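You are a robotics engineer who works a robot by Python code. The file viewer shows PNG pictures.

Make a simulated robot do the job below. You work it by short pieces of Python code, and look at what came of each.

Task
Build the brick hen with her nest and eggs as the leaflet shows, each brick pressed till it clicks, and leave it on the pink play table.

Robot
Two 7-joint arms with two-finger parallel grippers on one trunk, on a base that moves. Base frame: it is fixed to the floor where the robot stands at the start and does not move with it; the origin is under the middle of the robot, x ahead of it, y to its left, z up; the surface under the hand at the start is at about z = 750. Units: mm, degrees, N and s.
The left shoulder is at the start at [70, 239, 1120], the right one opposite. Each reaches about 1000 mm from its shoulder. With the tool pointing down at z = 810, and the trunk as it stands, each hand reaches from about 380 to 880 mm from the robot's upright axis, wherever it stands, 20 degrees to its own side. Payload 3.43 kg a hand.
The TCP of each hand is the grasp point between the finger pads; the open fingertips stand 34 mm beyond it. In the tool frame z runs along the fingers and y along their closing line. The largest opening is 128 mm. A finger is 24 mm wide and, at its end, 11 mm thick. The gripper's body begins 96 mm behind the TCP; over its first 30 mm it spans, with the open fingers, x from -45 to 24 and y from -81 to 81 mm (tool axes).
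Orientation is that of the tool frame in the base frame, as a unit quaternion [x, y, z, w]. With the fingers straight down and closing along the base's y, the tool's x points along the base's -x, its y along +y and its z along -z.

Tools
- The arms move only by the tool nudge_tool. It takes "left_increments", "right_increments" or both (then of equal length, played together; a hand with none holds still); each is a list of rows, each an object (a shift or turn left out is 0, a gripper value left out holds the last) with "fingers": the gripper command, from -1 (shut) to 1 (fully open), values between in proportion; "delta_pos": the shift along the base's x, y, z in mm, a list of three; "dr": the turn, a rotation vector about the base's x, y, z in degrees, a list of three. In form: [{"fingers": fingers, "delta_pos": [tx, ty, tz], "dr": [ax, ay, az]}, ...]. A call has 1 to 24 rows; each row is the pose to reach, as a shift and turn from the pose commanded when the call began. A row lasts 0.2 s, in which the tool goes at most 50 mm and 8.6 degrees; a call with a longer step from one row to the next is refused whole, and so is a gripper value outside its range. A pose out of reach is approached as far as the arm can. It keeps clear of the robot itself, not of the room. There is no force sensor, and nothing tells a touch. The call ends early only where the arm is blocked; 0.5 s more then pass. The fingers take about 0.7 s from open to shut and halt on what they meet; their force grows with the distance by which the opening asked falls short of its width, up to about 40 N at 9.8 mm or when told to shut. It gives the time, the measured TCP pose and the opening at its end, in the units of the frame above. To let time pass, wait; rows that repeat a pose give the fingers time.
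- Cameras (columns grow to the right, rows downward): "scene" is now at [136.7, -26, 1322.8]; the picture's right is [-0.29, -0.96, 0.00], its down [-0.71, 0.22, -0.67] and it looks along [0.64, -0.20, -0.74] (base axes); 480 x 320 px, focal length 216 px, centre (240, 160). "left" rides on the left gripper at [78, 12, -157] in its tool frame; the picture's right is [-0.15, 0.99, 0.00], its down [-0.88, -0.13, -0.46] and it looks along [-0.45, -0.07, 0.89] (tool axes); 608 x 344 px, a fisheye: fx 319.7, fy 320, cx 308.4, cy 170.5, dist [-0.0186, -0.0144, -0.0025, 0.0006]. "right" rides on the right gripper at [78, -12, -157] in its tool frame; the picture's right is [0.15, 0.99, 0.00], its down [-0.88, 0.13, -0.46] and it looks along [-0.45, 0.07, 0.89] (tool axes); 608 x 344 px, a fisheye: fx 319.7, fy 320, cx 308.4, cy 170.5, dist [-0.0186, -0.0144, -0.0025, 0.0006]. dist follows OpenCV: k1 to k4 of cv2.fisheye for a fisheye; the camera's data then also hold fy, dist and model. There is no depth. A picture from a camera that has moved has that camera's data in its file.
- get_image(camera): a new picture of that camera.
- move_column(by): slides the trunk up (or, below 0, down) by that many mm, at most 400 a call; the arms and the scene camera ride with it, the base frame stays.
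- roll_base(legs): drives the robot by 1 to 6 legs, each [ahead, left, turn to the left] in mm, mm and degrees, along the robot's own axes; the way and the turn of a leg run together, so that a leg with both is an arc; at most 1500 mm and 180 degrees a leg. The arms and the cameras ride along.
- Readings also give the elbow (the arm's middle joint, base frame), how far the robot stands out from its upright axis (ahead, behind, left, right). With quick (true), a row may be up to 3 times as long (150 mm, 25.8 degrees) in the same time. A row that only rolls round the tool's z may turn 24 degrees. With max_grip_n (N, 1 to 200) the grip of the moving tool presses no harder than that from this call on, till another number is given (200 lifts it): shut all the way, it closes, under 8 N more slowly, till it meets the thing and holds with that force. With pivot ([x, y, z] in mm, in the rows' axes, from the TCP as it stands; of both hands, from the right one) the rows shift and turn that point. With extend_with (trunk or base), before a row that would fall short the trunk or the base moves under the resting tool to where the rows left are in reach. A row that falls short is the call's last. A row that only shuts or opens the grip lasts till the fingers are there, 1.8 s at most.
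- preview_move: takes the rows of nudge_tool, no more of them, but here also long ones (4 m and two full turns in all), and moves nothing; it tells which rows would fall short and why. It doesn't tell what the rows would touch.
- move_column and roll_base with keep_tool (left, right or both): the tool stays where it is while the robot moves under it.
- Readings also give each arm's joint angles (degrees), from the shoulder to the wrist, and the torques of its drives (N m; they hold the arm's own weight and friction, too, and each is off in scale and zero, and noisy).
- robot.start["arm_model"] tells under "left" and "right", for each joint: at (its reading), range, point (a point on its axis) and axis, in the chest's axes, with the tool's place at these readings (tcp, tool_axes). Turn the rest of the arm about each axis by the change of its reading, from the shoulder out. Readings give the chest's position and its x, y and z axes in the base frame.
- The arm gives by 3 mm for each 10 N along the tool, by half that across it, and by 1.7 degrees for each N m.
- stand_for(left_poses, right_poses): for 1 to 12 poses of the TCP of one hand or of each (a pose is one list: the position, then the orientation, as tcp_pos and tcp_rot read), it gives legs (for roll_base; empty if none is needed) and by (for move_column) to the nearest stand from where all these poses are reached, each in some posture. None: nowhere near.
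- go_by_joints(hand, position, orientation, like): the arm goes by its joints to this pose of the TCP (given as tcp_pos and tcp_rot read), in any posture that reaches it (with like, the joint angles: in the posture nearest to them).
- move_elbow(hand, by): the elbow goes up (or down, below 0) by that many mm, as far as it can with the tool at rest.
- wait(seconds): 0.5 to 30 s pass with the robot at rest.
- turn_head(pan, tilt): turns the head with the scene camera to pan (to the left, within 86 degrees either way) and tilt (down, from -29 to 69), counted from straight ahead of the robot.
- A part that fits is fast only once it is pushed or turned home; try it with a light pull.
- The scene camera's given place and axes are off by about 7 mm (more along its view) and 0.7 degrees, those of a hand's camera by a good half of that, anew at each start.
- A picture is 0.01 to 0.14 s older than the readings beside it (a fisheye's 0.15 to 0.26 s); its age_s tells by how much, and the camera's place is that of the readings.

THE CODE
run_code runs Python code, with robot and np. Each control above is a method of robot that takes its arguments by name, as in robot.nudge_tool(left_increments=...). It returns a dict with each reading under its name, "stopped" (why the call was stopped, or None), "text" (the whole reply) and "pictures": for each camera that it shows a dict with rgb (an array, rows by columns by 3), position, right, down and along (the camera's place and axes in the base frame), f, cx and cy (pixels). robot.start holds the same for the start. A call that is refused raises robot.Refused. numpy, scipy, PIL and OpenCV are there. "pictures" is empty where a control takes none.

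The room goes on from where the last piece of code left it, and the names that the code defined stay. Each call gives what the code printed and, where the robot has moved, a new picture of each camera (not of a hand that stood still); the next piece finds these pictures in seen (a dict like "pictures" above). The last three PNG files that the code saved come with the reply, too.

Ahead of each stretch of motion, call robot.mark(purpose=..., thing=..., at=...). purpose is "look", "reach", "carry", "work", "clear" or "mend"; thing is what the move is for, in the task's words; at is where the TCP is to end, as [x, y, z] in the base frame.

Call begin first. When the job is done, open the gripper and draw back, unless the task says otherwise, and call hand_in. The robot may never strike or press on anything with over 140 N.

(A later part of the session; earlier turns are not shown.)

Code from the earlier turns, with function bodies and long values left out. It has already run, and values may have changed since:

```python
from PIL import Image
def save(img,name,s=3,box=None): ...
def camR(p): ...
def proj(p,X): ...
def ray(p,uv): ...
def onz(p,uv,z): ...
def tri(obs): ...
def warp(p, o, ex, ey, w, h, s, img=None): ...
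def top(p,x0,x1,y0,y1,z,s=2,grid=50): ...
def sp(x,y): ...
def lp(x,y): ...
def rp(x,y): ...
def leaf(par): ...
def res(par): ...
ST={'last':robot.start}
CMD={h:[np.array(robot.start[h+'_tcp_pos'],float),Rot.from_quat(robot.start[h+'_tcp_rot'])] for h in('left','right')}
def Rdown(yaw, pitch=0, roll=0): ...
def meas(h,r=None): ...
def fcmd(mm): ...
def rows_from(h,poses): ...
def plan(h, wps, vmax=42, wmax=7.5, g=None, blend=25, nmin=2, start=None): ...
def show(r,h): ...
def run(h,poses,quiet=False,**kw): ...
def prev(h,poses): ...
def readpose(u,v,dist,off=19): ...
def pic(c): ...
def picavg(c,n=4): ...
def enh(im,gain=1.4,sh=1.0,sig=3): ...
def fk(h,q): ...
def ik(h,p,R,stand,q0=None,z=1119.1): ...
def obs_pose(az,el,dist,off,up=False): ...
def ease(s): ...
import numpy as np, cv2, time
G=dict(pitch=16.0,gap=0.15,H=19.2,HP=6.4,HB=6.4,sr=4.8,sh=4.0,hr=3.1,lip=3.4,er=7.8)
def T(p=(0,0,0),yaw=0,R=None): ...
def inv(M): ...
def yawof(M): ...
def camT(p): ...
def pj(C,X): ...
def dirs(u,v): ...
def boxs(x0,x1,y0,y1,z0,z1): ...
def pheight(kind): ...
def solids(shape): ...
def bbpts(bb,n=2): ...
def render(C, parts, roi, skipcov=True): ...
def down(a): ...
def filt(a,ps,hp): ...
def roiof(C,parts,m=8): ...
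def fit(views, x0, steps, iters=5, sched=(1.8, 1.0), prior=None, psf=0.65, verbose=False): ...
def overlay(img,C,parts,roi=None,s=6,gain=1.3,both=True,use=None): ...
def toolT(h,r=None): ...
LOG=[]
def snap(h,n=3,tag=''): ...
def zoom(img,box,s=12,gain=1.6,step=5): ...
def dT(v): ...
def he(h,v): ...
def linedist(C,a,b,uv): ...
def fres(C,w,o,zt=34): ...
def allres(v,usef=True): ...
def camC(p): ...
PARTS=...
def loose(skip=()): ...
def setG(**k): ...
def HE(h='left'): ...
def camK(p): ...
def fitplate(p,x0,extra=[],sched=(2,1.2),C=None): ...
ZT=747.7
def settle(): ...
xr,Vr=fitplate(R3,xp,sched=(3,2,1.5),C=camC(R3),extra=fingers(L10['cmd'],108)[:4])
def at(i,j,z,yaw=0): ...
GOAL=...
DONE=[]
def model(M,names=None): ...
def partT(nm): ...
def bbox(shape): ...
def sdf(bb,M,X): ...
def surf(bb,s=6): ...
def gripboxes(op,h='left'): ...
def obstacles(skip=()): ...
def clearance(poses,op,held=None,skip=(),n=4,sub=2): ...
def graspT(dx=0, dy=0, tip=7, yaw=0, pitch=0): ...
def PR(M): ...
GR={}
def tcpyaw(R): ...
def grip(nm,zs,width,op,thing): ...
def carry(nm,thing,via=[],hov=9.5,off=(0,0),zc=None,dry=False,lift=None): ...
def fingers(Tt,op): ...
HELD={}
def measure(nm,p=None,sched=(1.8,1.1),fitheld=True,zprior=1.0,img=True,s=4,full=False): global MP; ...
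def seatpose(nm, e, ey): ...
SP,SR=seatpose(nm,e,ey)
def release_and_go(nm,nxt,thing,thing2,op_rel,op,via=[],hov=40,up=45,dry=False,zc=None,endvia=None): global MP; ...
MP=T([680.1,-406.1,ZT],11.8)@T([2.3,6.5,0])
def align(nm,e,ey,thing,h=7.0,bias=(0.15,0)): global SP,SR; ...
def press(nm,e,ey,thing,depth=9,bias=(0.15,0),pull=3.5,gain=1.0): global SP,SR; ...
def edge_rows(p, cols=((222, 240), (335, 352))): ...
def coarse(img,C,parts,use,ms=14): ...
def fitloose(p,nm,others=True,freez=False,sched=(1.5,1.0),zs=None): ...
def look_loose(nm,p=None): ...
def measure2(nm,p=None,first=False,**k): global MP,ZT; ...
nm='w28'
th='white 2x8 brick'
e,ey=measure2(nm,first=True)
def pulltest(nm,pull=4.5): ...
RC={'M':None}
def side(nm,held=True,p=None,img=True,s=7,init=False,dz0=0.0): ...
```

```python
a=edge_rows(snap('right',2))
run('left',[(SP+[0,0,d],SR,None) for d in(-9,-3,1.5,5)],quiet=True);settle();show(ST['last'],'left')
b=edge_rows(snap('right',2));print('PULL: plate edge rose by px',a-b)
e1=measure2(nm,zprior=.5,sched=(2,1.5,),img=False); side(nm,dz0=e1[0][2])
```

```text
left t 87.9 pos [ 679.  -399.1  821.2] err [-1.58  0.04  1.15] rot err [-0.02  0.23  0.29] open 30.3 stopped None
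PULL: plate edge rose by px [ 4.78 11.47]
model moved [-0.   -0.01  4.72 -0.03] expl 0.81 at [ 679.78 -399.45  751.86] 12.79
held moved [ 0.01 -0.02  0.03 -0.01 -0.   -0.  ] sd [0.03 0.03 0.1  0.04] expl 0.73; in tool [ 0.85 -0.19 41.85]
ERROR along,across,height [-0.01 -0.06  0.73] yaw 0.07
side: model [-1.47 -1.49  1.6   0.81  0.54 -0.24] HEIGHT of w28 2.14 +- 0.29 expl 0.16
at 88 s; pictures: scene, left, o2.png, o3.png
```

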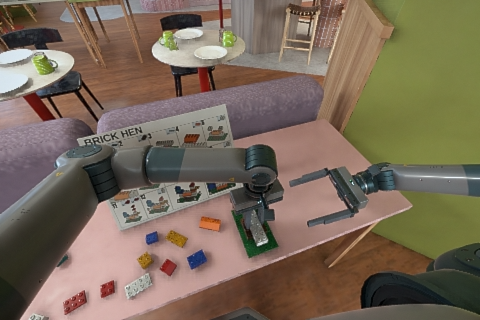

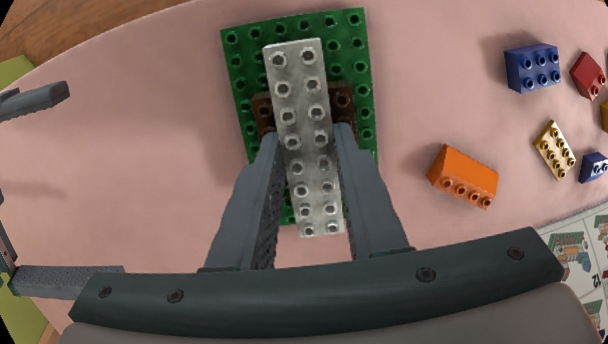

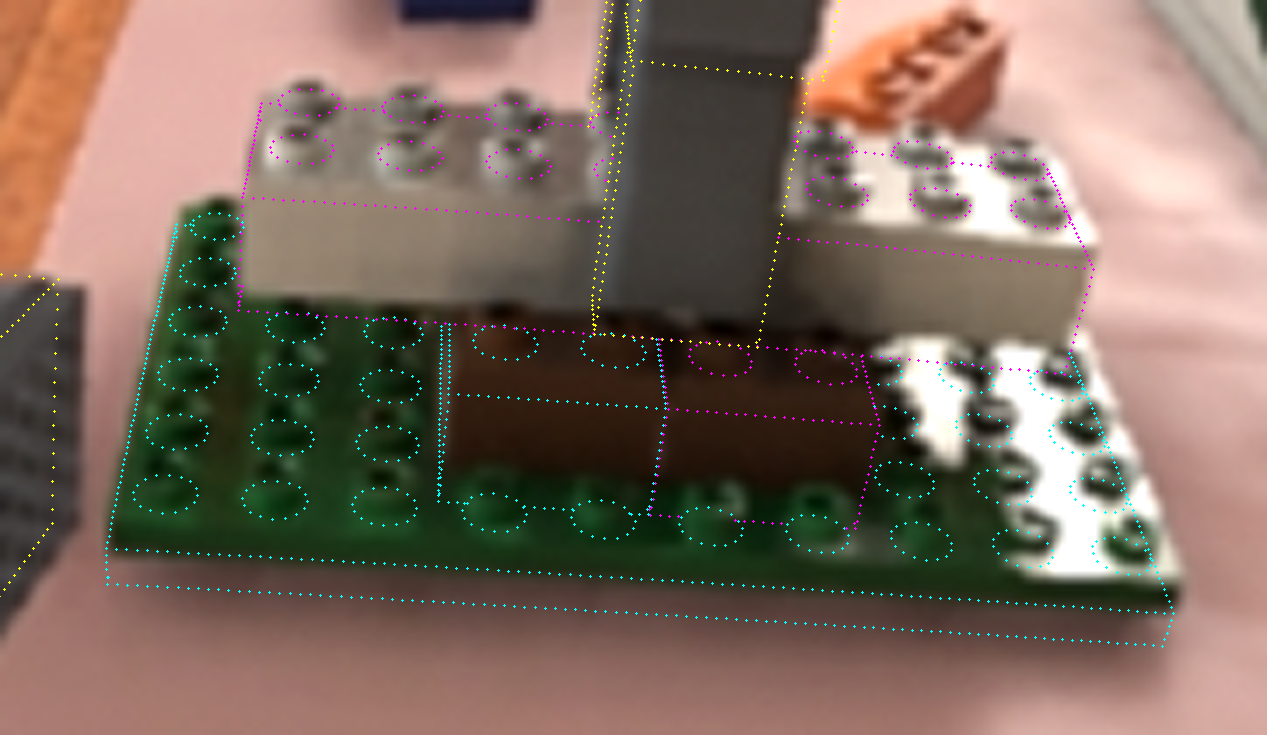

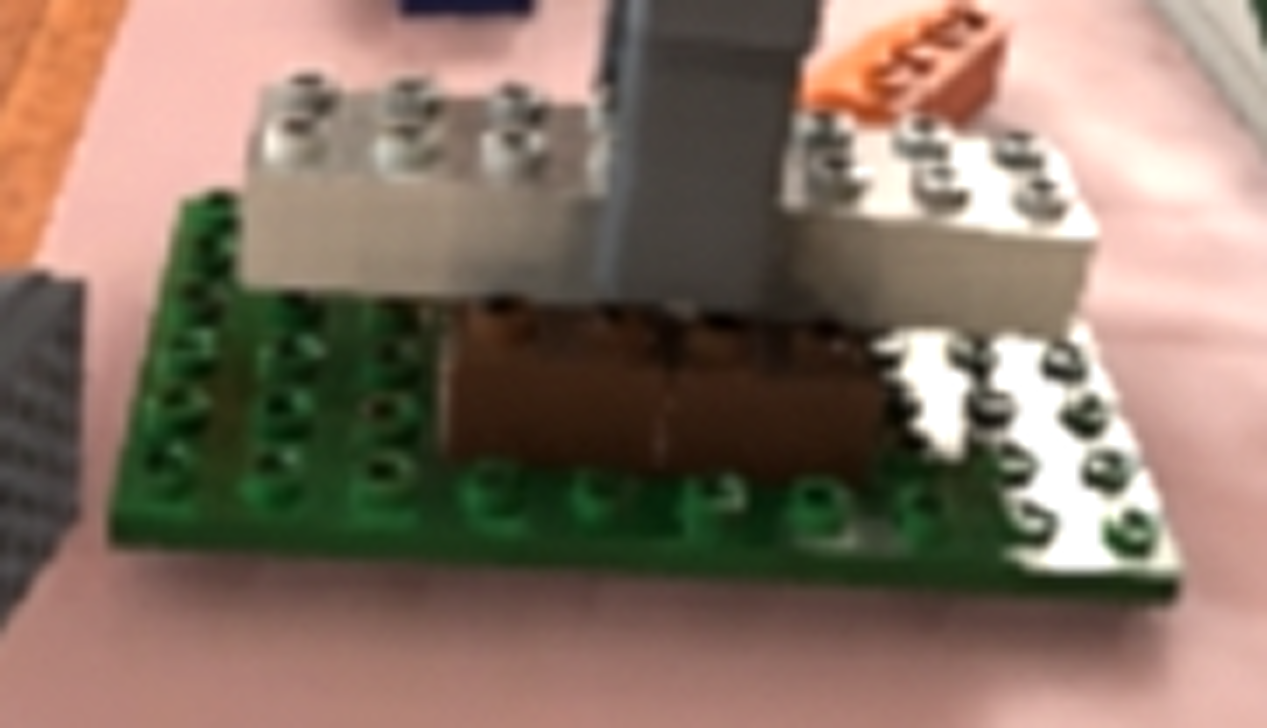

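```python
def lin(p,g):
    q=dict(p); a=p['rgb'].astype(np.float32)/255; q['rgb']=(a**g*255*1.0).astype(np.float32); return q
pw=[p for p in LOG if p['tag']=='w28 measure'];pb=[p for p in LOG if p['tag']=='brownA measure']
bak=(MP.copy(),dict(HELD),list(DONE))
for g in(0.7,1.0,1.6,2.2):
    print('gamma',g)
    MP=bak[0].copy();HELD=dict(bak[1]);DONE[:]=bak[2]
    measure2('w28',p=lin(pw[-1],g),zprior=2,sched=(1.5,1),img=False)
    DONE[:]=['brownB'];MP=T([681.36,-399.85,ZT],12.75)
    measure2('brownA',p=lin(pb[-2],g),zprior=2,sched=(1.5,1),img=False)
MP=bak[0].copy();HELD=dict(bak[1]);DONE[:]=bak[2]
```

```text
gamma 0.7
model moved [ 0.03  0.01  4.6  -0.  ] expl 0.78 at [ 679.81 -399.43  751.74] 12.78
held moved [-0.07  0.01  0.27 -0.   -0.   -0.  ] sd [0.03 0.03 0.11 0.04] expl 0.75; in tool [ 0.92 -0.18 41.58]
ERROR along,across,height [-0.11 -0.06  1.12] yaw 0.07
model moved [0.   0.02 0.44 0.03] expl 0.70 at [ 681.36 -399.83  737.43] 12.78
held moved [-0.03 -0.18  0.67  0.   -0.    0.  ] sd [0.06 0.14 0.34 0.12] expl 0.57; in tool [-0.65 -0.11 42.14]
ERROR along,across,height [ 0.07 -0.06  0.52] yaw 0.01
gamma 1.0
model moved [0.   0.   4.71 0.  ] expl 0.81 at [ 679.78 -399.44  751.85] 12.79
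held moved [ 0.    0.    0.01 -0.   -0.   -0.  ] sd [0.03 0.03 0.1  0.04] expl 0.73; in tool [ 0.85 -0.19 41.84]
ERROR along,across,height [-0.01 -0.06  0.75] yaw 0.06
model moved [-0.02  0.02  0.46  0.02] expl 0.71 at [ 681.34 -399.84  737.46] 12.77
held moved [ 0.    0.03 -0.09 -0.02 -0.    0.  ] sd [0.05 0.08 0.21 0.1 ] expl 0.56; in tool [-0.86 -0.14 42.9 ]
ERROR along,across,height [ 0.29 -0.09 -0.26] yaw -0.01
gamma 1.6
model moved [-0.06  0.01  5.09  0.01] expl 0.81 at [ 679.72 -399.45  752.24] 12.8
held moved [ 0.09 -0.   -0.33  0.02  0.   -0.  ] sd [0.03 0.03 0.11 0.04] expl 0.68; in tool [ 0.75 -0.19 42.18]
ERROR along,across,height [ 0.15 -0.07  0.03] yaw 0.07
model moved [-0.09  0.    0.63  0.01] expl 0.70 at [ 681.27 -399.87  737.62] 12.76
held moved [ 0.01  0.19 -0.18  0.   -0.    0.  ] sd [0.06 0.08 0.2  0.12] expl 0.49; in tool [-1.02 -0.14 42.99]
ERROR along,across,height [ 0.53 -0.08 -0.52] yaw 0.03
gamma 2.2
model moved [-0.13 -0.01  5.49  0.01] expl 0.76 at [ 679.65 -399.48  752.63] 12.8
held moved [ 0.15 -0.01 -0.5   0.02 -0.   -0.  ] sd [0.03 0.03 0.11 0.05] expl 0.62; in tool [ 0.69 -0.2  42.35]
ERROR along,across,height [ 0.28 -0.06 -0.54] yaw 0.08
model moved [-0.18 -0.02  0.85 -0.01] expl 0.66 at [ 681.19 -399.91  737.84] 12.74
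held moved [-0.01  0.26 -0.44  0.02 -0.    0.  ] sd [0.14 0.18 0.46 0.21] expl 0.43; in tool [-1.09 -0.12 43.25]
ERROR along,across,height [ 0.68 -0.05 -1.  ] yaw 0.06
at 88 s; pictures: none, as the robot has not moved
```

```python
_fit0=fit
def fit(views,*a,**k):
    return _fit0([dict(V,img=(V['img'].astype(np.float32)/255)**1.45*255) for V in views],*a,**k)
def edge_rows(p):
    C=RC['C'];out=[]
    for i0,i1 in((-76,-56),(-40,-15)):
        X=(np.c_[np.linspace(i0,i1,12),np.full(12,-48),np.zeros(12),np.ones(12)]@T([MP[0,3],MP[1,3],ZT],yawof(MP)).T)[:,:3];uv=pj(C,X)
        dv=np.arange(-9,5,.25);im=p['rgb'][...,0].astype(np.float32)
        pr=cv2.remap(im,np.repeat(uv[:,:1],len(dv),1).astype(np.float32),(uv[:,1:]+dv).astype(np.float32),cv2.INTER_LINEAR).mean(0)
        g=np.gradient(pr);k=np.argmax(g);s=slice(max(k-5,0),k+6);out.append((g[s]*dv[s]).sum()/g[s].sum()+uv[:,1].mean())
    return np.array(out)
GR['slopeA']=graspT(dx=-5,tip=9,yaw=180);GR['slopeB']=graspT(dx=-2,tip=9,yaw=0)
for n in('slopeA','slopeB'): print(n,tcpyaw(PR(partT(n)@GR[n])[1]),tcpyaw(PR(MP@GOAL[n]@GR[n])[1]))
release_and_go('w28','slopeA','white 2x8 brick','orange slope brick',44,78,via=[((650,0,865),Rdown(80))])
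zs=look_loose('slopeA')
```

```text
slopeA 111.84845083807801 102.7872196212632
slopeB 161.1252017193405 102.7872196212632
19 rows; clear [('slopeA', (26.3, 16)), ('orange', (27.8, 16)), ('Mw28', (29.8, 0)), ('teal', (38.5, 16))] at grip [('orange', (11.6, 0)), ('teal', (29.1, 0)), ('egg1', (29.8, 0)), ('leaflet', (102.6, 0))]
left t 93.3 pos [734.1 231.  828.6] err [-0.47  0.94 -2.1 ] rot err [0.16 0.03 0.17] open 78.2 stopped None
left t 93.8 pos [734.  230.9 828.6] err [-0.57  0.84 -2.1 ] rot err [0.16 0.03 0.17] open 78.2 stopped None
slopeA coarse [-1.17 -1.05] 0.67 fit [735.49 225.02 749.17 -68.07] shift [-0.94 -0.4   1.47  0.08] [0.05 0.1  0.29 0.11] 0.69
table here in command frame 750.3 (reading says 751.2 ) pose [735.59 224.65 -68.07]
at 94 s; pictures: scene, left, o.png
```

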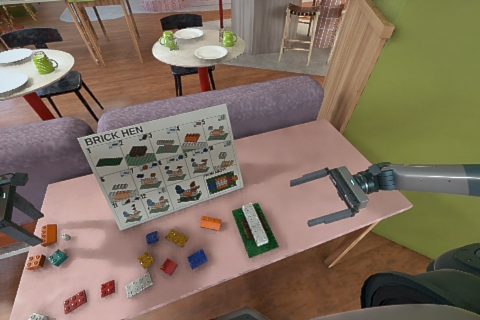

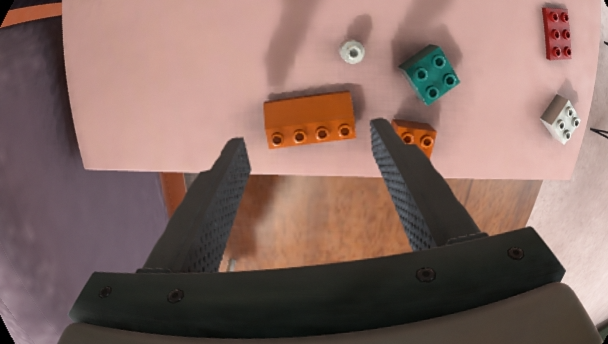

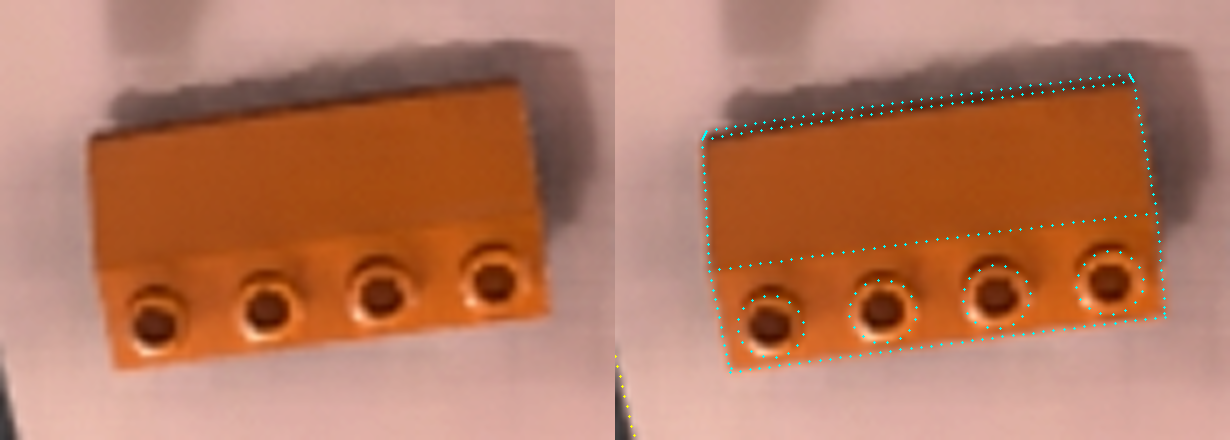

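```python
nm='slopeA';th='orange slope brick'
G['lip']=4.2
grip(nm,zs,64,76,th)
carry(nm,th,via=[((645,30,870),Rdown(108)),((645,-200,875),Rdown(105))],hov=9)
e,ey=measure2(nm,first=True)
```

```text
left t 95.6 pos [733.4 230.3 794.2] err [-0.32  1.01  0.87] rot err [0.22 0.13 0.08] open 62.6 stopped None
21 rows; clear [('Mw28', (14.5, 17)), ('egg1', (32.4, 0)), ('MbrownB', (33.7, 17)), ('MbrownA', (33.7, 17))]
left t 100.3 pos [ 681.2 -410.1  845.3] err [-1.02  0.07  0.8 ] rot err [-0.16 -0.02  0.13] open 62.6 stopped None
coarse model [-0.08  0.85] 0.83 held [ 0.06 -0.64] 0.38
model moved [-0.08  0.04 -0.51 -0.05] expl 0.74 at [ 679.62 -398.57  747.09] 12.73
held moved [-1.26  0.31 -2.51  0.05  0.    0.  ] sd [0.08 0.05 0.18 0.06] expl 0.79; in tool [ 4.37 -0.22 45.51]
ERROR along,across,height [ 0.2  -0.26  7.1 ] yaw 0.11
at 101 s; pictures: scene, left, o.png
```

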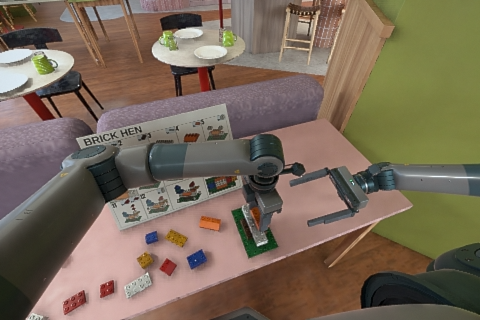

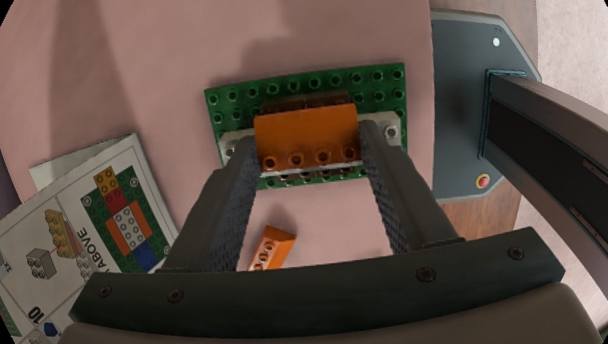

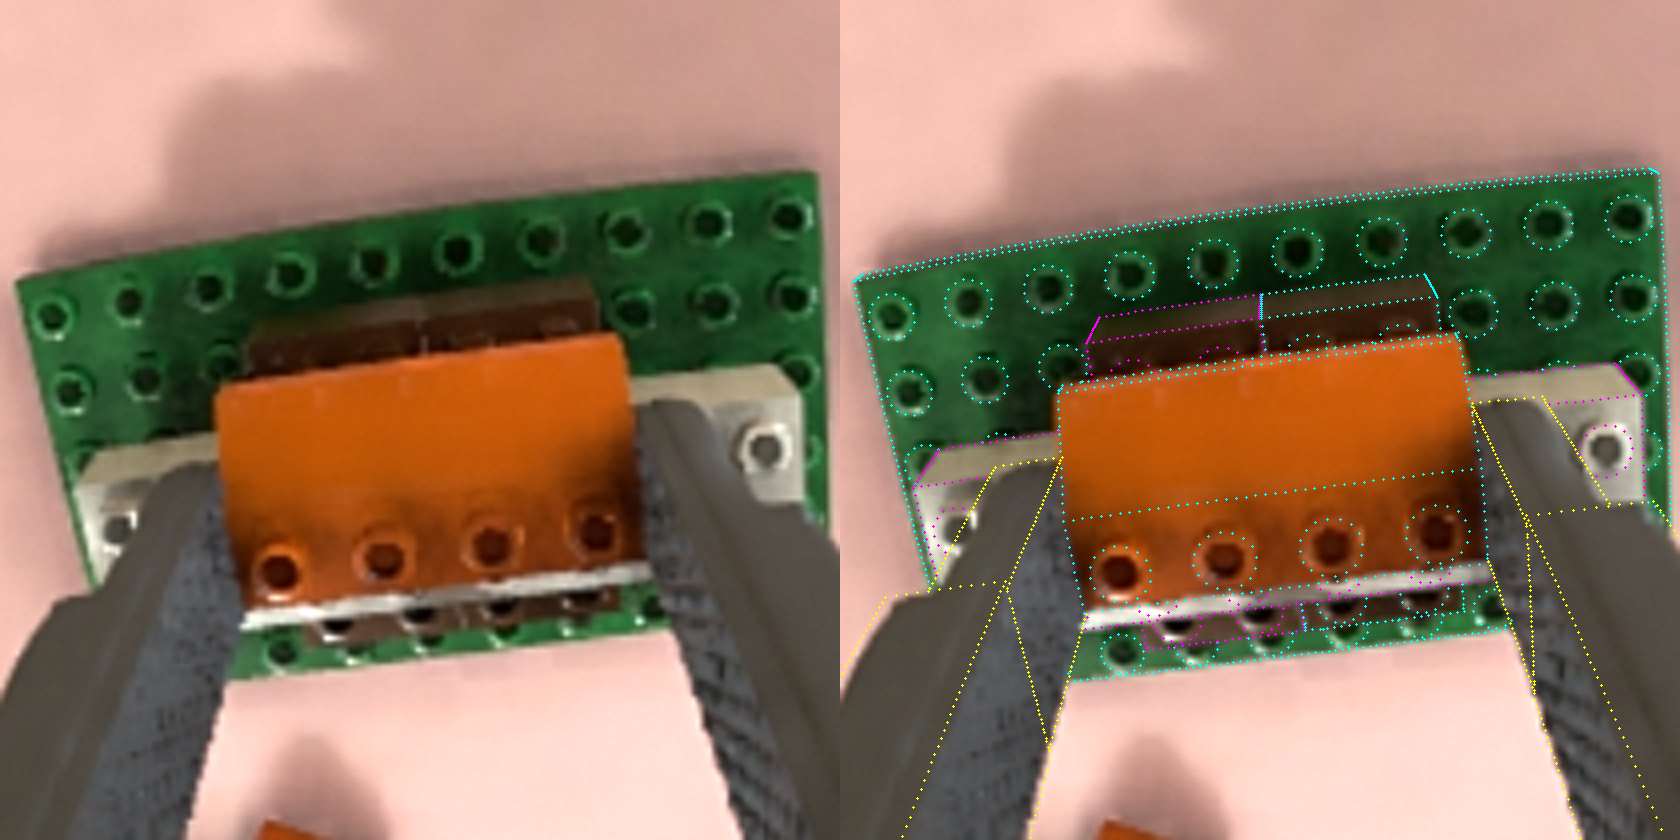

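```python
e1=press(nm,e,ey,th,depth=9,pull=0,bias=(0,0),gain=0.8)
side(nm,dz0=0.5)
```

```text
left t 103.0 pos [ 682.  -411.1  838.9] err [-0.02 -1.09 10.5 ] rot err [0.32 0.04 0.07] open 62.6 stopped None
model moved [-0.09 -0.37  0.66  0.01] expl 0.71 at [ 679.61 -398.96  738.46] 12.75
held moved [ 0.12 -0.02  0.22 -0.1   0.    0.  ] sd [0.08 0.04 0.18 0.08] expl 0.73; in tool [ 4.49 -0.2  45.29]
ERROR along,across,height [ 0.11  0.2  -0.15] yaw -0.11
side: model [-0.53  0.32 -0.16 -0.14  0.04 -0.26] HEIGHT of slopeA 0.81 +- 0.16 expl 0.25
at 103 s; pictures: scene, left, o.png, o2.png, o3.png
```

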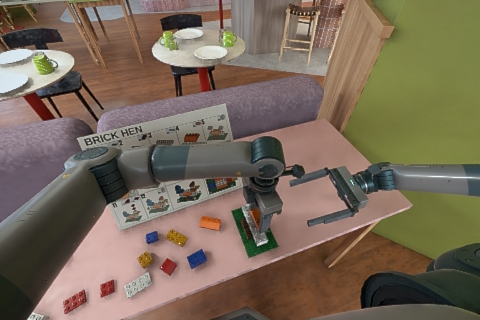

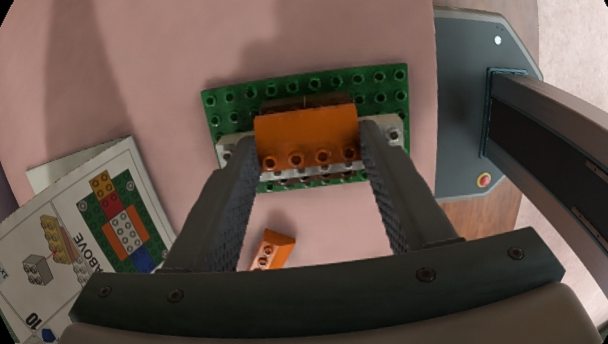

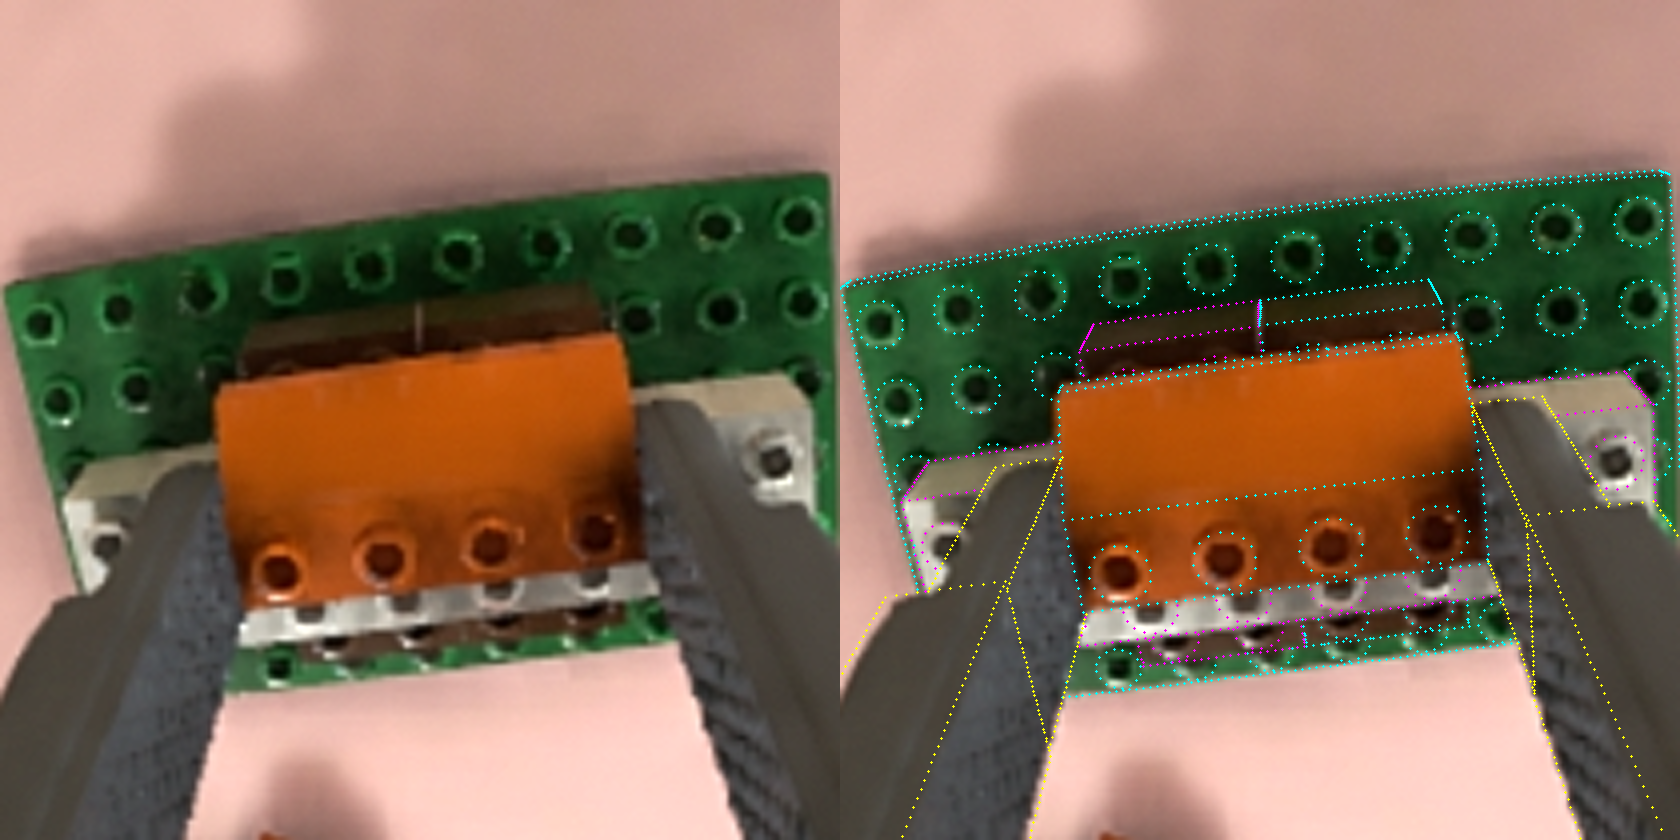

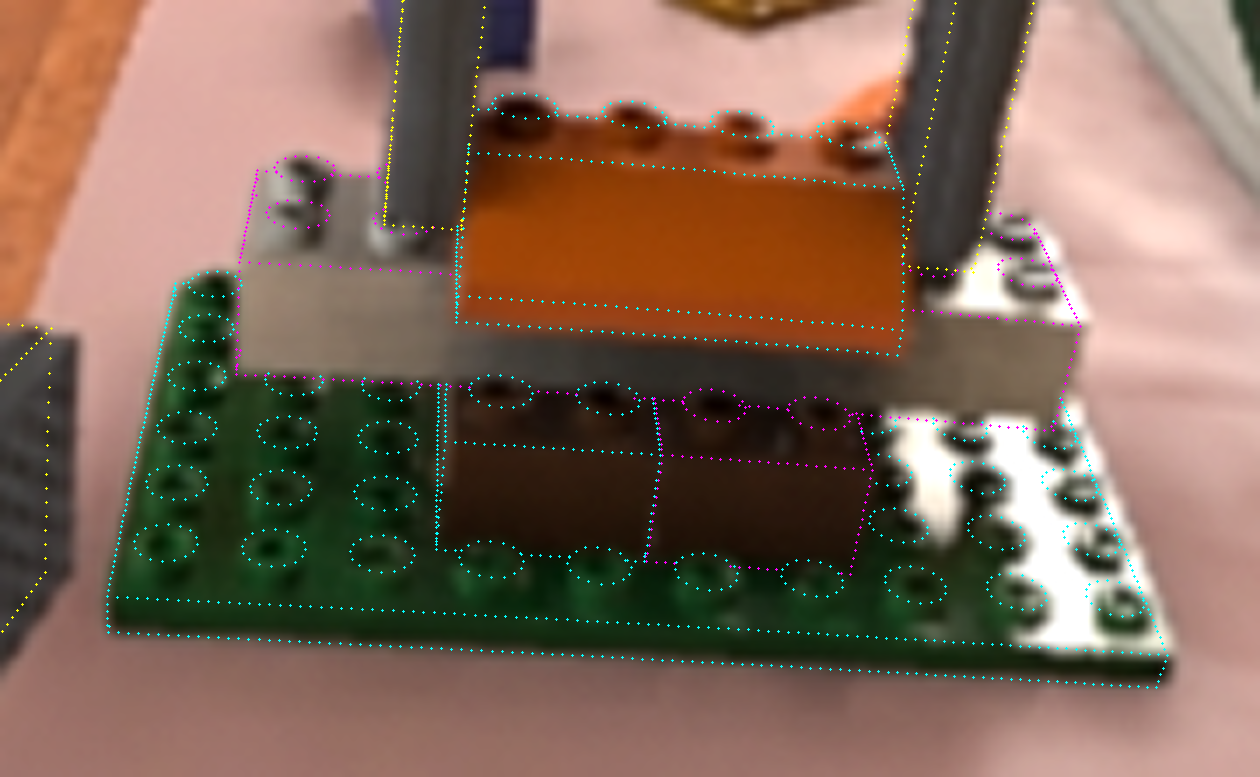

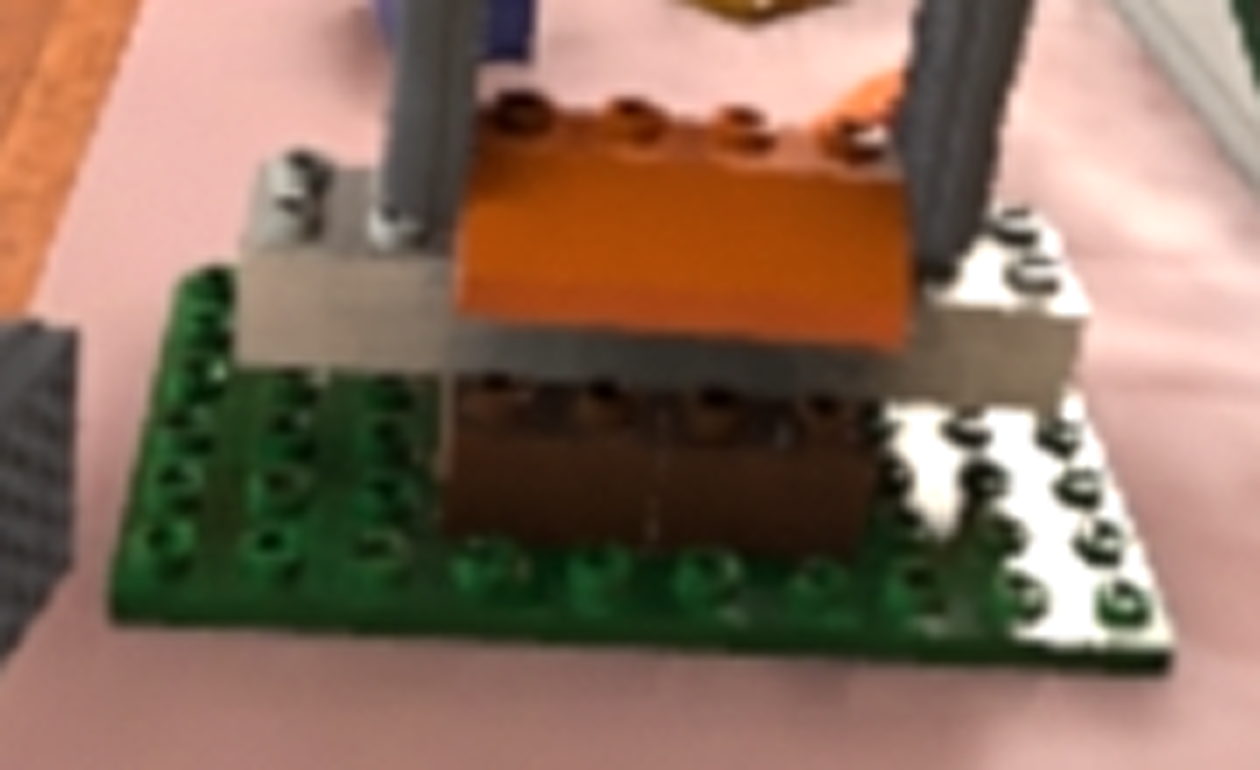

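```python
def pulltest(nm,pull=4.5):
    global ZT
    a=edge_rows(snap('right',2))
    run('left',[(SP+[0,0,d],SR,None) for d in(-4,1,pull)],quiet=True);settle()
    b=edge_rows(snap('right',2));print('PULL: plate edge rose by px',a-b)
    z=ZT;ZT=z+pull/2
    try: e,ey=measure2(nm,fitheld=False,img=False,sched=(2,1.5,1))
    finally: ZT=z
    return e,a-b
e2,rise=pulltest(nm)
if abs(e2[2]-e1[0][2])<0.5 and rise.min()>1.2:
    release_and_go('slopeA','slopeB',th,th,76,78)
    zs=look_loose('slopeB')
```

```text
PULL: plate edge rose by px [2.65 2.18]
model moved [0.01 0.   2.25 0.01] expl 0.67 at [ 679.62 -398.95  751.9 ] 12.76

ERROR along,across,height [ 0.1   0.2  -0.09] yaw -0.12
11 rows; clear [('MslopeA', (25.1, 2)), ('slopeB', (26.3, 8)), ('Mw28', (40.7, 4)), ('Mplate', (46.8, 8))] at grip [('Mplate', (27.1, 0)), ('leaflet', (39.7, 0)), ('stand', (42.8, 0)), ('MbrownB', (45.9, 0))]
left t 108.3 pos [ 713.5 -263.5  832.8] err [-0.62  0.64  2.1 ] rot err [0.13 0.09 0.12] open 77.7 stopped None
left t 108.8 pos [ 713.6 -263.5  832.8] err [-0.52  0.64  2.1 ] rot err [0.13 0.09 0.12] open 77.7 stopped None
slopeB coarse [-2.33 -1.24] 0.67 fit [ 710.39 -264.85  747.39  161.03] shift [-1.83 -1.36 -0.31 -0.1 ] [0.18 0.1  0.51 0.19] 0.59
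table here in command frame 747.3 (reading says 747.0 ) pose [ 710.38 -264.85  161.03]
at 109 s; pictures: scene, left, o.png
```

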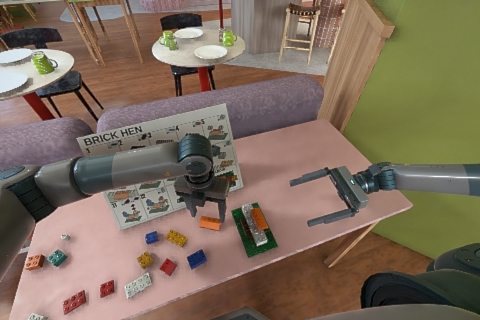

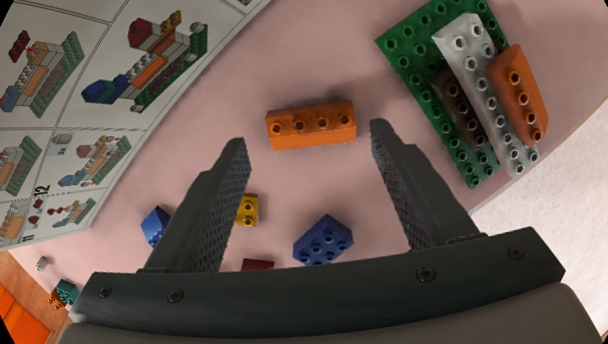

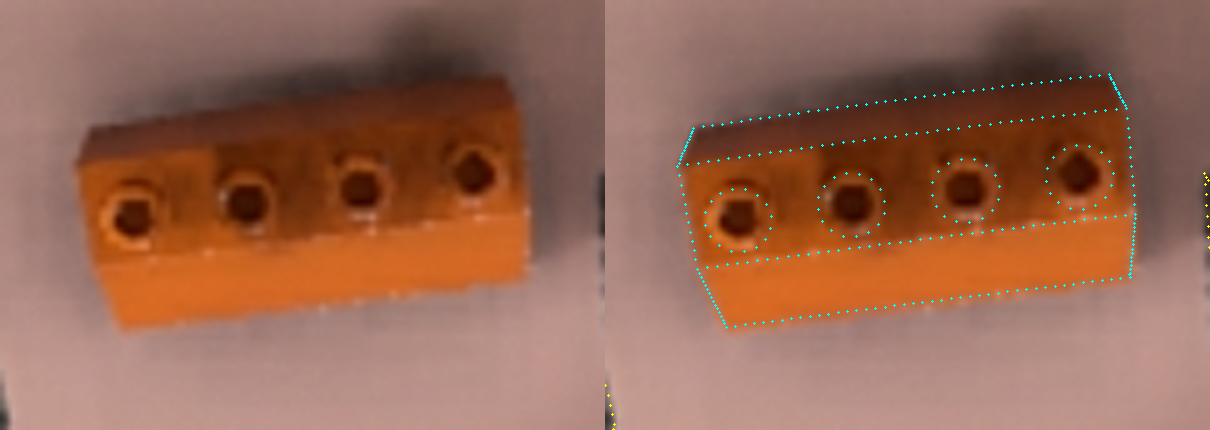

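```python
nm='slopeB';G['lip']=5.8
grip(nm,zs,64,76,th)
carry(nm,th,hov=9,off=(0,2.5),zc=880,lift=[CMD['left'][0][0],CMD['left'][0][1],868])
e,ey=measure2(nm,first=True)
```

```text
left t 110.9 pos [ 711.  -265.4  789.6] err [-1.27  0.1  -0.74] rot err [0.3  0.41 0.22] open 62.5 stopped None
14 rows; clear [('MslopeA', (2.8, 10)), ('Mw28', (14.5, 10)), ('MbrownB', (33.7, 10)), ('MbrownA', (33.7, 10))]
left t 114.0 pos [ 676.5 -380.6  844.7] err [0.52 2.26 0.2 ] rot err [ 0.11 -0.23  0.32] open 62.5 stopped None
coarse model [-0.07  0.8 ] 0.8 held [-0.12  1.31] 0.56
model moved [-0.1  -0.22  0.21 -0.21] expl 0.72 at [ 679.51 -398.38  748.41] 12.54
held moved [-0.39  0.02  1.55 -0.04  0.   -0.  ] sd [0.16 0.07 0.34 0.08] expl 0.70; in tool [-2.91 -0.16 41.45]
ERROR along,across,height [0.07 2.83 9.84] yaw 0.17
at 115 s; pictures: scene, left, o.png
```

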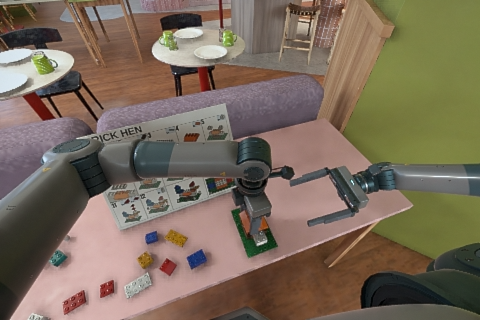

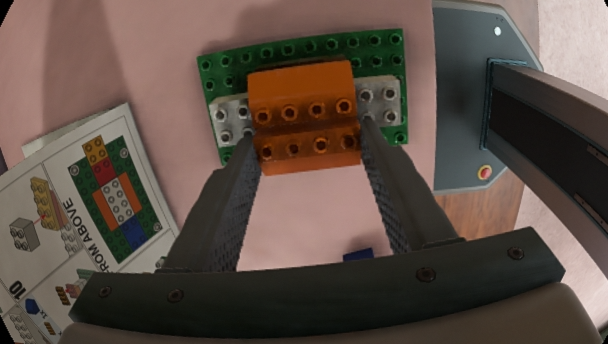

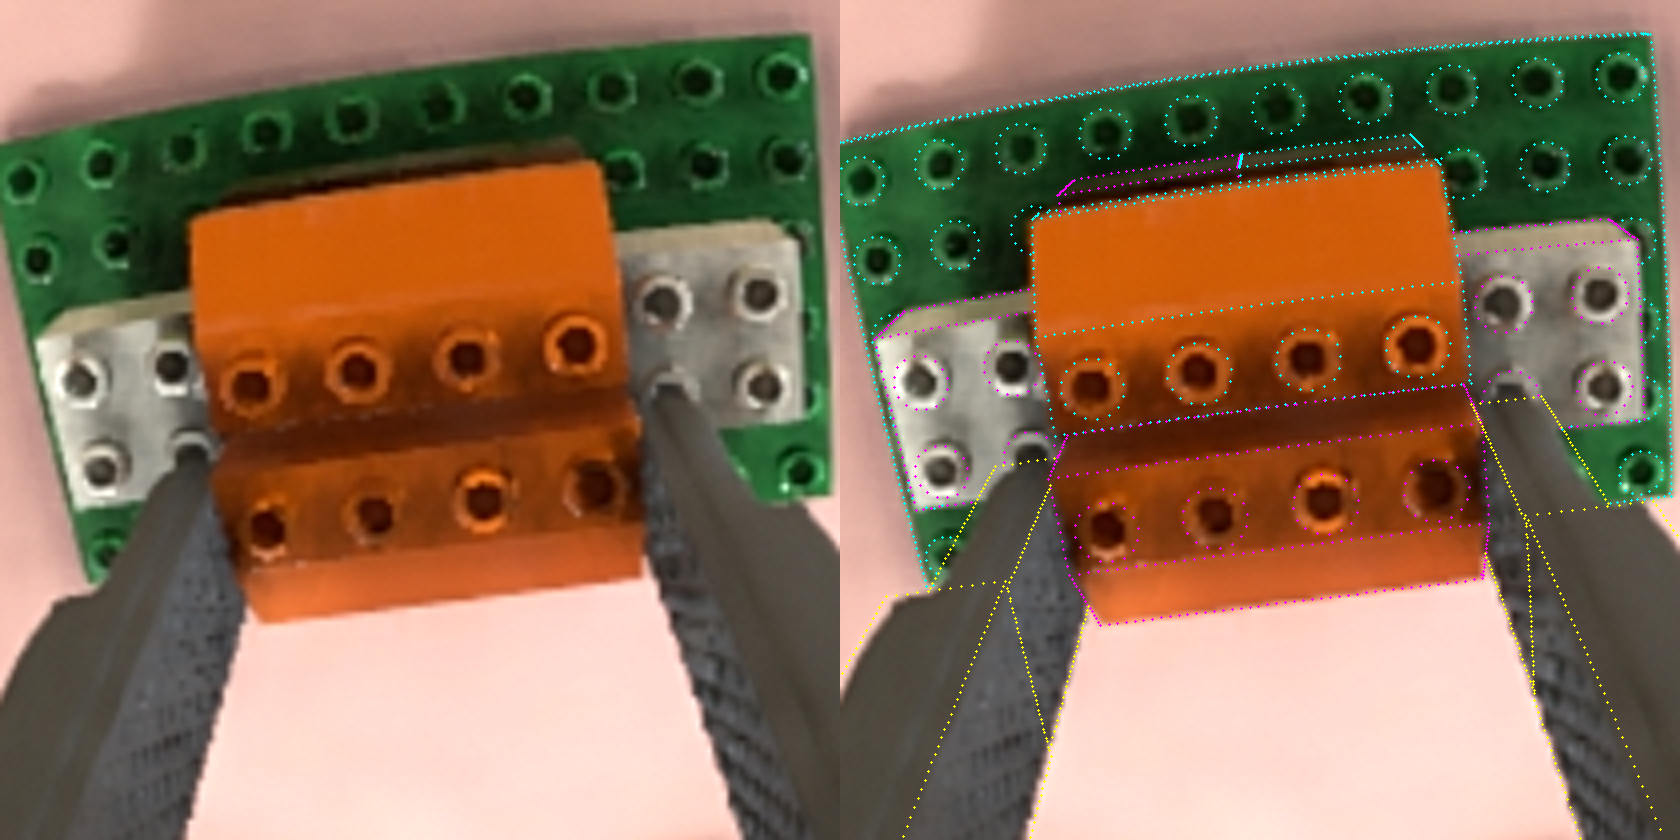

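```python
def press(nm,e,ey,thing,depth=9,bias=(0.0,0),gain=0.9,img=True):
    global SP,SR
    ee=e-np.array([bias[0],bias[1],0]);l=np.linalg.norm(ee[:2]);ee[:2]*=max(gain,1-0.2/max(l,1e-6))
    SP,SR=seatpose(nm,ee,ey)
    robot.mark(purpose='work',thing=thing,at=[float(v) for v in SP])
    h=max(e[2],6.5)
    ds=list(np.linspace(h,5.8,3 if l<1.5 else 4)[1:])+[4,2,0]+list(np.linspace(0,-depth,int(np.ceil(depth/3))+1)[1:])
    run('left',[(SP+[0,0,d],SR,None) for d in ds],quiet=True);settle();show(ST['last'],'left')
    return measure2(nm,zprior=.5,sched=(1.5,),img=img)
e1=press(nm,e,ey,th,depth=9)
if abs(e1[0][2])<1.2: e2,rise=pulltest(nm)
```

```text
left t 117.1 pos [ 675.8 -385.5  835. ] err [-0.67 -0.06  9.34] rot err [ 0.11 -0.23  0.  ] open 62.5 stopped None
model moved [-0.12  0.14 -0.26  0.22] expl 0.69 at [ 679.36 -398.28  738.7 ] 12.77
held moved [ 0.   -0.09  0.04 -0.05  0.   -0.  ] sd [0.15 0.08 0.3  0.1 ] expl 0.67; in tool [-2.91 -0.25 41.4 ]
ERROR along,across,height [0.28 0.07 0.75] yaw -0.27
PULL: plate edge rose by px [2.85 2.72]
model moved [-0.02  0.02  1.27  0.01] expl 0.70 at [ 679.34 -398.26  752.18] 12.77

ERROR along,across,height [0.3  0.05 0.78] yaw -0.27
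at 119 s; pictures: scene, left, o.png
```

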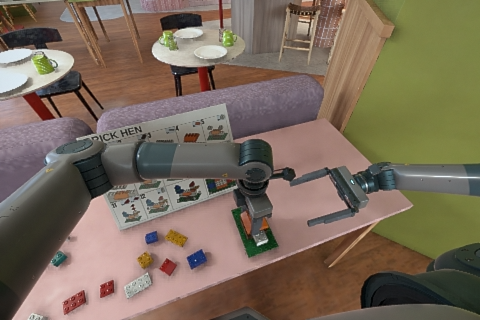

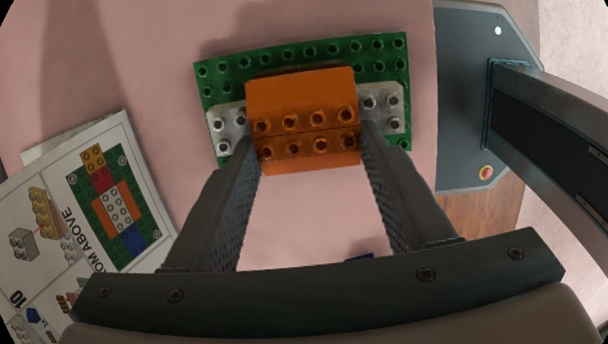

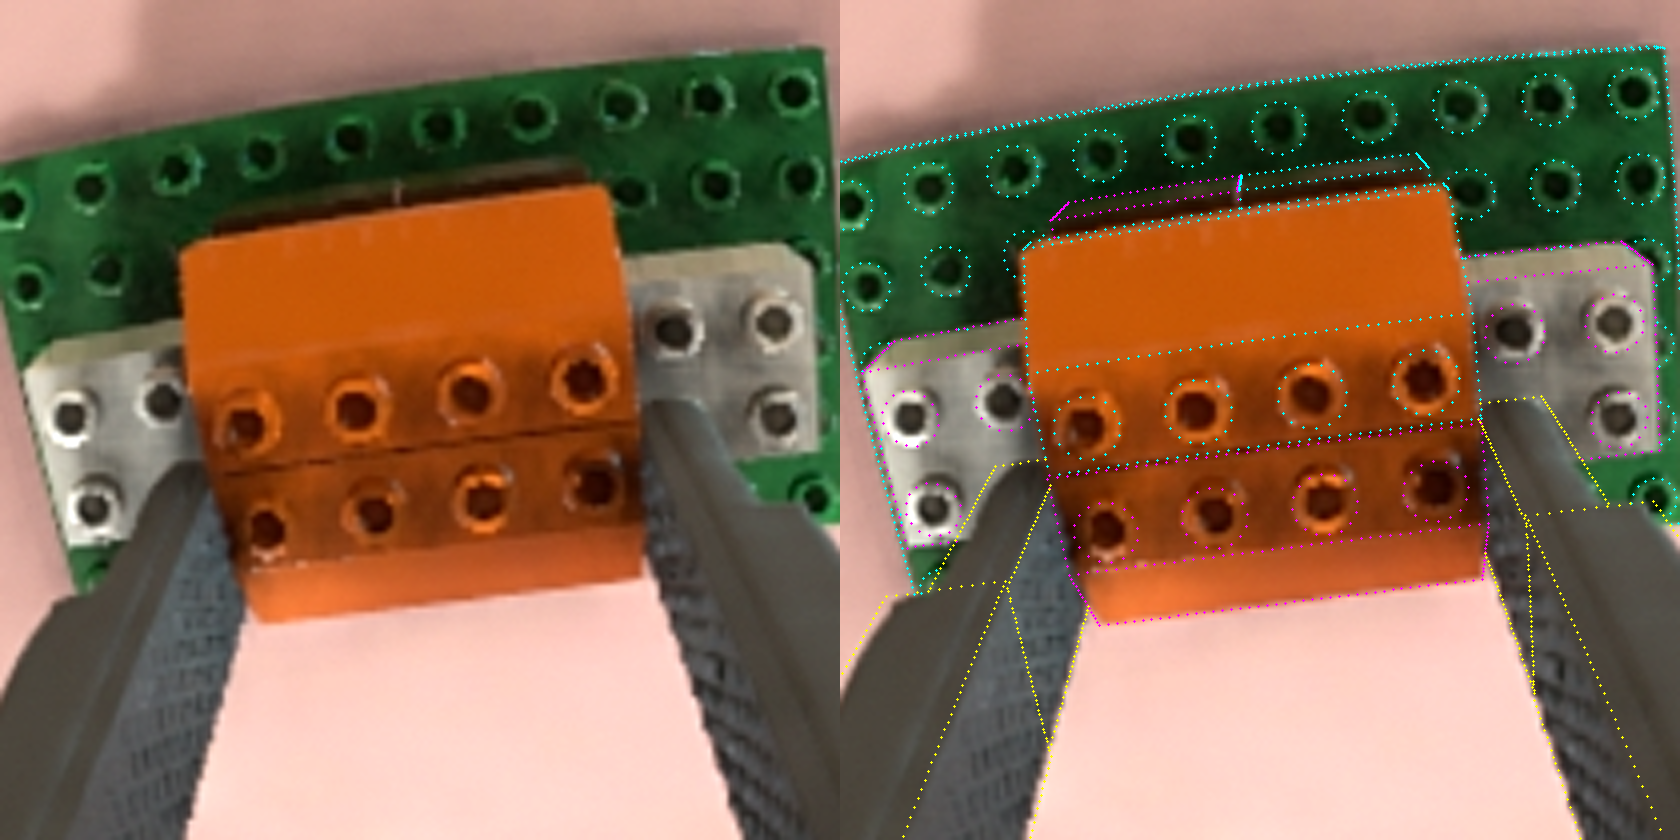

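```python
def setgrasp(nm,pickyaw,placerel=0,along=0,tip=6,pitch=0,sym=90):
    # tool yaw at the pick as near to pickyaw as the part's symmetry allows; along: grip offset in the tool's forward direction
    rel=np.round((pickyaw-PARTS[nm][3])/sym)*sym if sym else pickyaw-PARTS[nm][3]
    GR[nm]=graspT(dx=along*np.cos(np.radians(rel)),dy=along*np.sin(np.radians(rel)),tip=tip,yaw=rel,pitch=pitch)
    GOAL[nm]=T(GOAL[nm][:3,3],placerel-rel)
    print(nm,'pick yaw %.1f place yaw %.1f part yaw in model %.0f'%(tcpyaw(PR(partT(nm)@GR[nm])[1]),tcpyaw(PR(MP@GOAL[nm]@GR[nm])[1]),yawof(GOAL[nm])))
setgrasp('wA',70,along=-1.5)
release_and_go('slopeB','wA',th,'white 2x2 brick',76,48,via=[((600,-60,870),Rdown(82))])
zs=look_loose('wA')
```

```text
wA pick yaw 69.8 place yaw 12.8 part yaw in model -90
17 rows; clear [('wA', (31.4, 14)), ('MslopeB', (37.3, 0)), ('red23', (38.1, 14)), ('Mw28', (61.5, 0))] at grip [('red23', (21.4, 0)), ('teal', (91.4, 0)), ('red22', (107.7, 0)), ('orange', (108.3, 0))]
left t 122.5 pos [581.3 -15.1 867.3] err [  71.47 -171.17   39.6 ] rot err [0.19 0.13 9.94] open 48.2 stopped None
left t 123.0 pos [581.7 -15.4 867.7] err [  71.87 -171.47   40.  ] rot err [0.22 0.29 9.94] open 48.2 stopped None
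wA coarse [ 2.48 -2.3 ] 0.1 fit [512.4  154.19 709.31 -16.64] shift [  2.05  -3.29 -38.39   3.6 ] [0.79 0.84 2.56 2.34] 0.02
table here in command frame 709.4 (reading says 709.1 ) pose [512.4  154.18 -16.64]
at 123 s; pictures: scene, left, o.png
```

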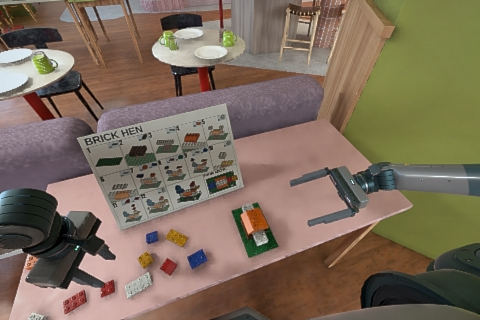

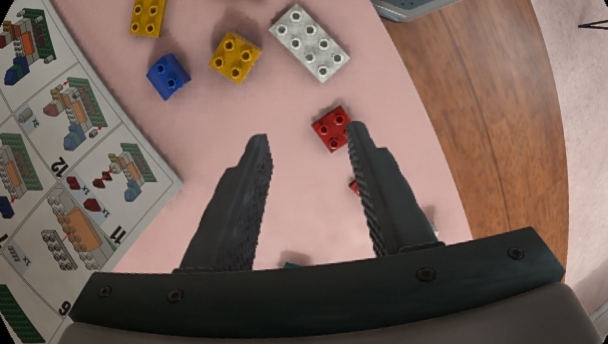

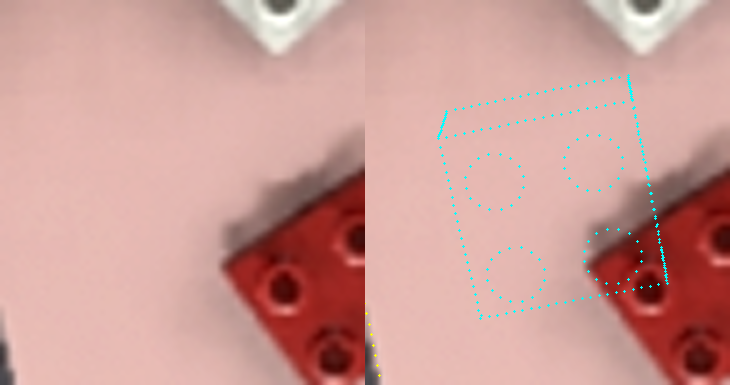

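```python
PARTS['wA'][1:4]=[510.35,157.48,-20.24]
print(ST['last']['text'])
p_,R_=meas('left');CMD['left']=[p_-[0,0,1.4],Rdown(tcpyaw(R_))]
p,R=PR(partT('wA')@GR['wA'])
for via in([],[((590,90,855),Rdown(75))]):
    pl=plan('left',via+[(p+[0,0,55],R),(p+[0,0,40],R)]);prev('left',pl+[(p,R,None)])
```

```text
clock: 123.0
left_tcp_pos: [581.7, -15.4, 867.7]
left_tcp_rot: [-0.641, 0.768, 0.003, -0.001]
left_opening: 48.2
left_joint angles: [75.9, 54.8, -95.1, 144.2, -108.3, 87.0, -19.8]
left_joint torques: [16.93, 1.69, 6.24, 5.0, -0.28, 0.1, -0.06]
left_elbow: [493.3, 309.3, 1131.8]
right_tcp_pos: [707.4, -569.7, 842.2]
right_tcp_rot: [0.526, 0.574, 0.426, -0.461]
right_opening: 127.7
right_joint angles: [33.8, 79.3, -77.0, 101.0, -9.4, 56.8, -129.1]
right_joint torques: [8.53, 17.37, 5.46, 3.22, 0.79, 1.17, -0.12]
right_elbow: [504.7, -931.7, 1116.7]
trunk travel left (down, up): [-684.0, 256.0]
robot x, y, heading: [260.6, -309.0, 9.7]
stands out: [479.0, 299.0, 642.0, 725.0]
chest position: [261.3, -308.7, 1202.0]
chest axes: [[0.9859, 0.1673, -0.0027], [-0.1673, 0.9859, 0.0008], [0.0028, -0.0003, 1.0]]
head pan, tilt: [-17.1, 47.5]
left hand would fall short: row 2 (row 2: joint 4 at its end (1 is at the shoulder); short by 30.0 mm and 2.0 degrees; another posture of the arm reaches the last pose; with extend_with the robot looks for a place from which the rows are in reach)
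every row is in reach
at 123 s; pictures: scene
```

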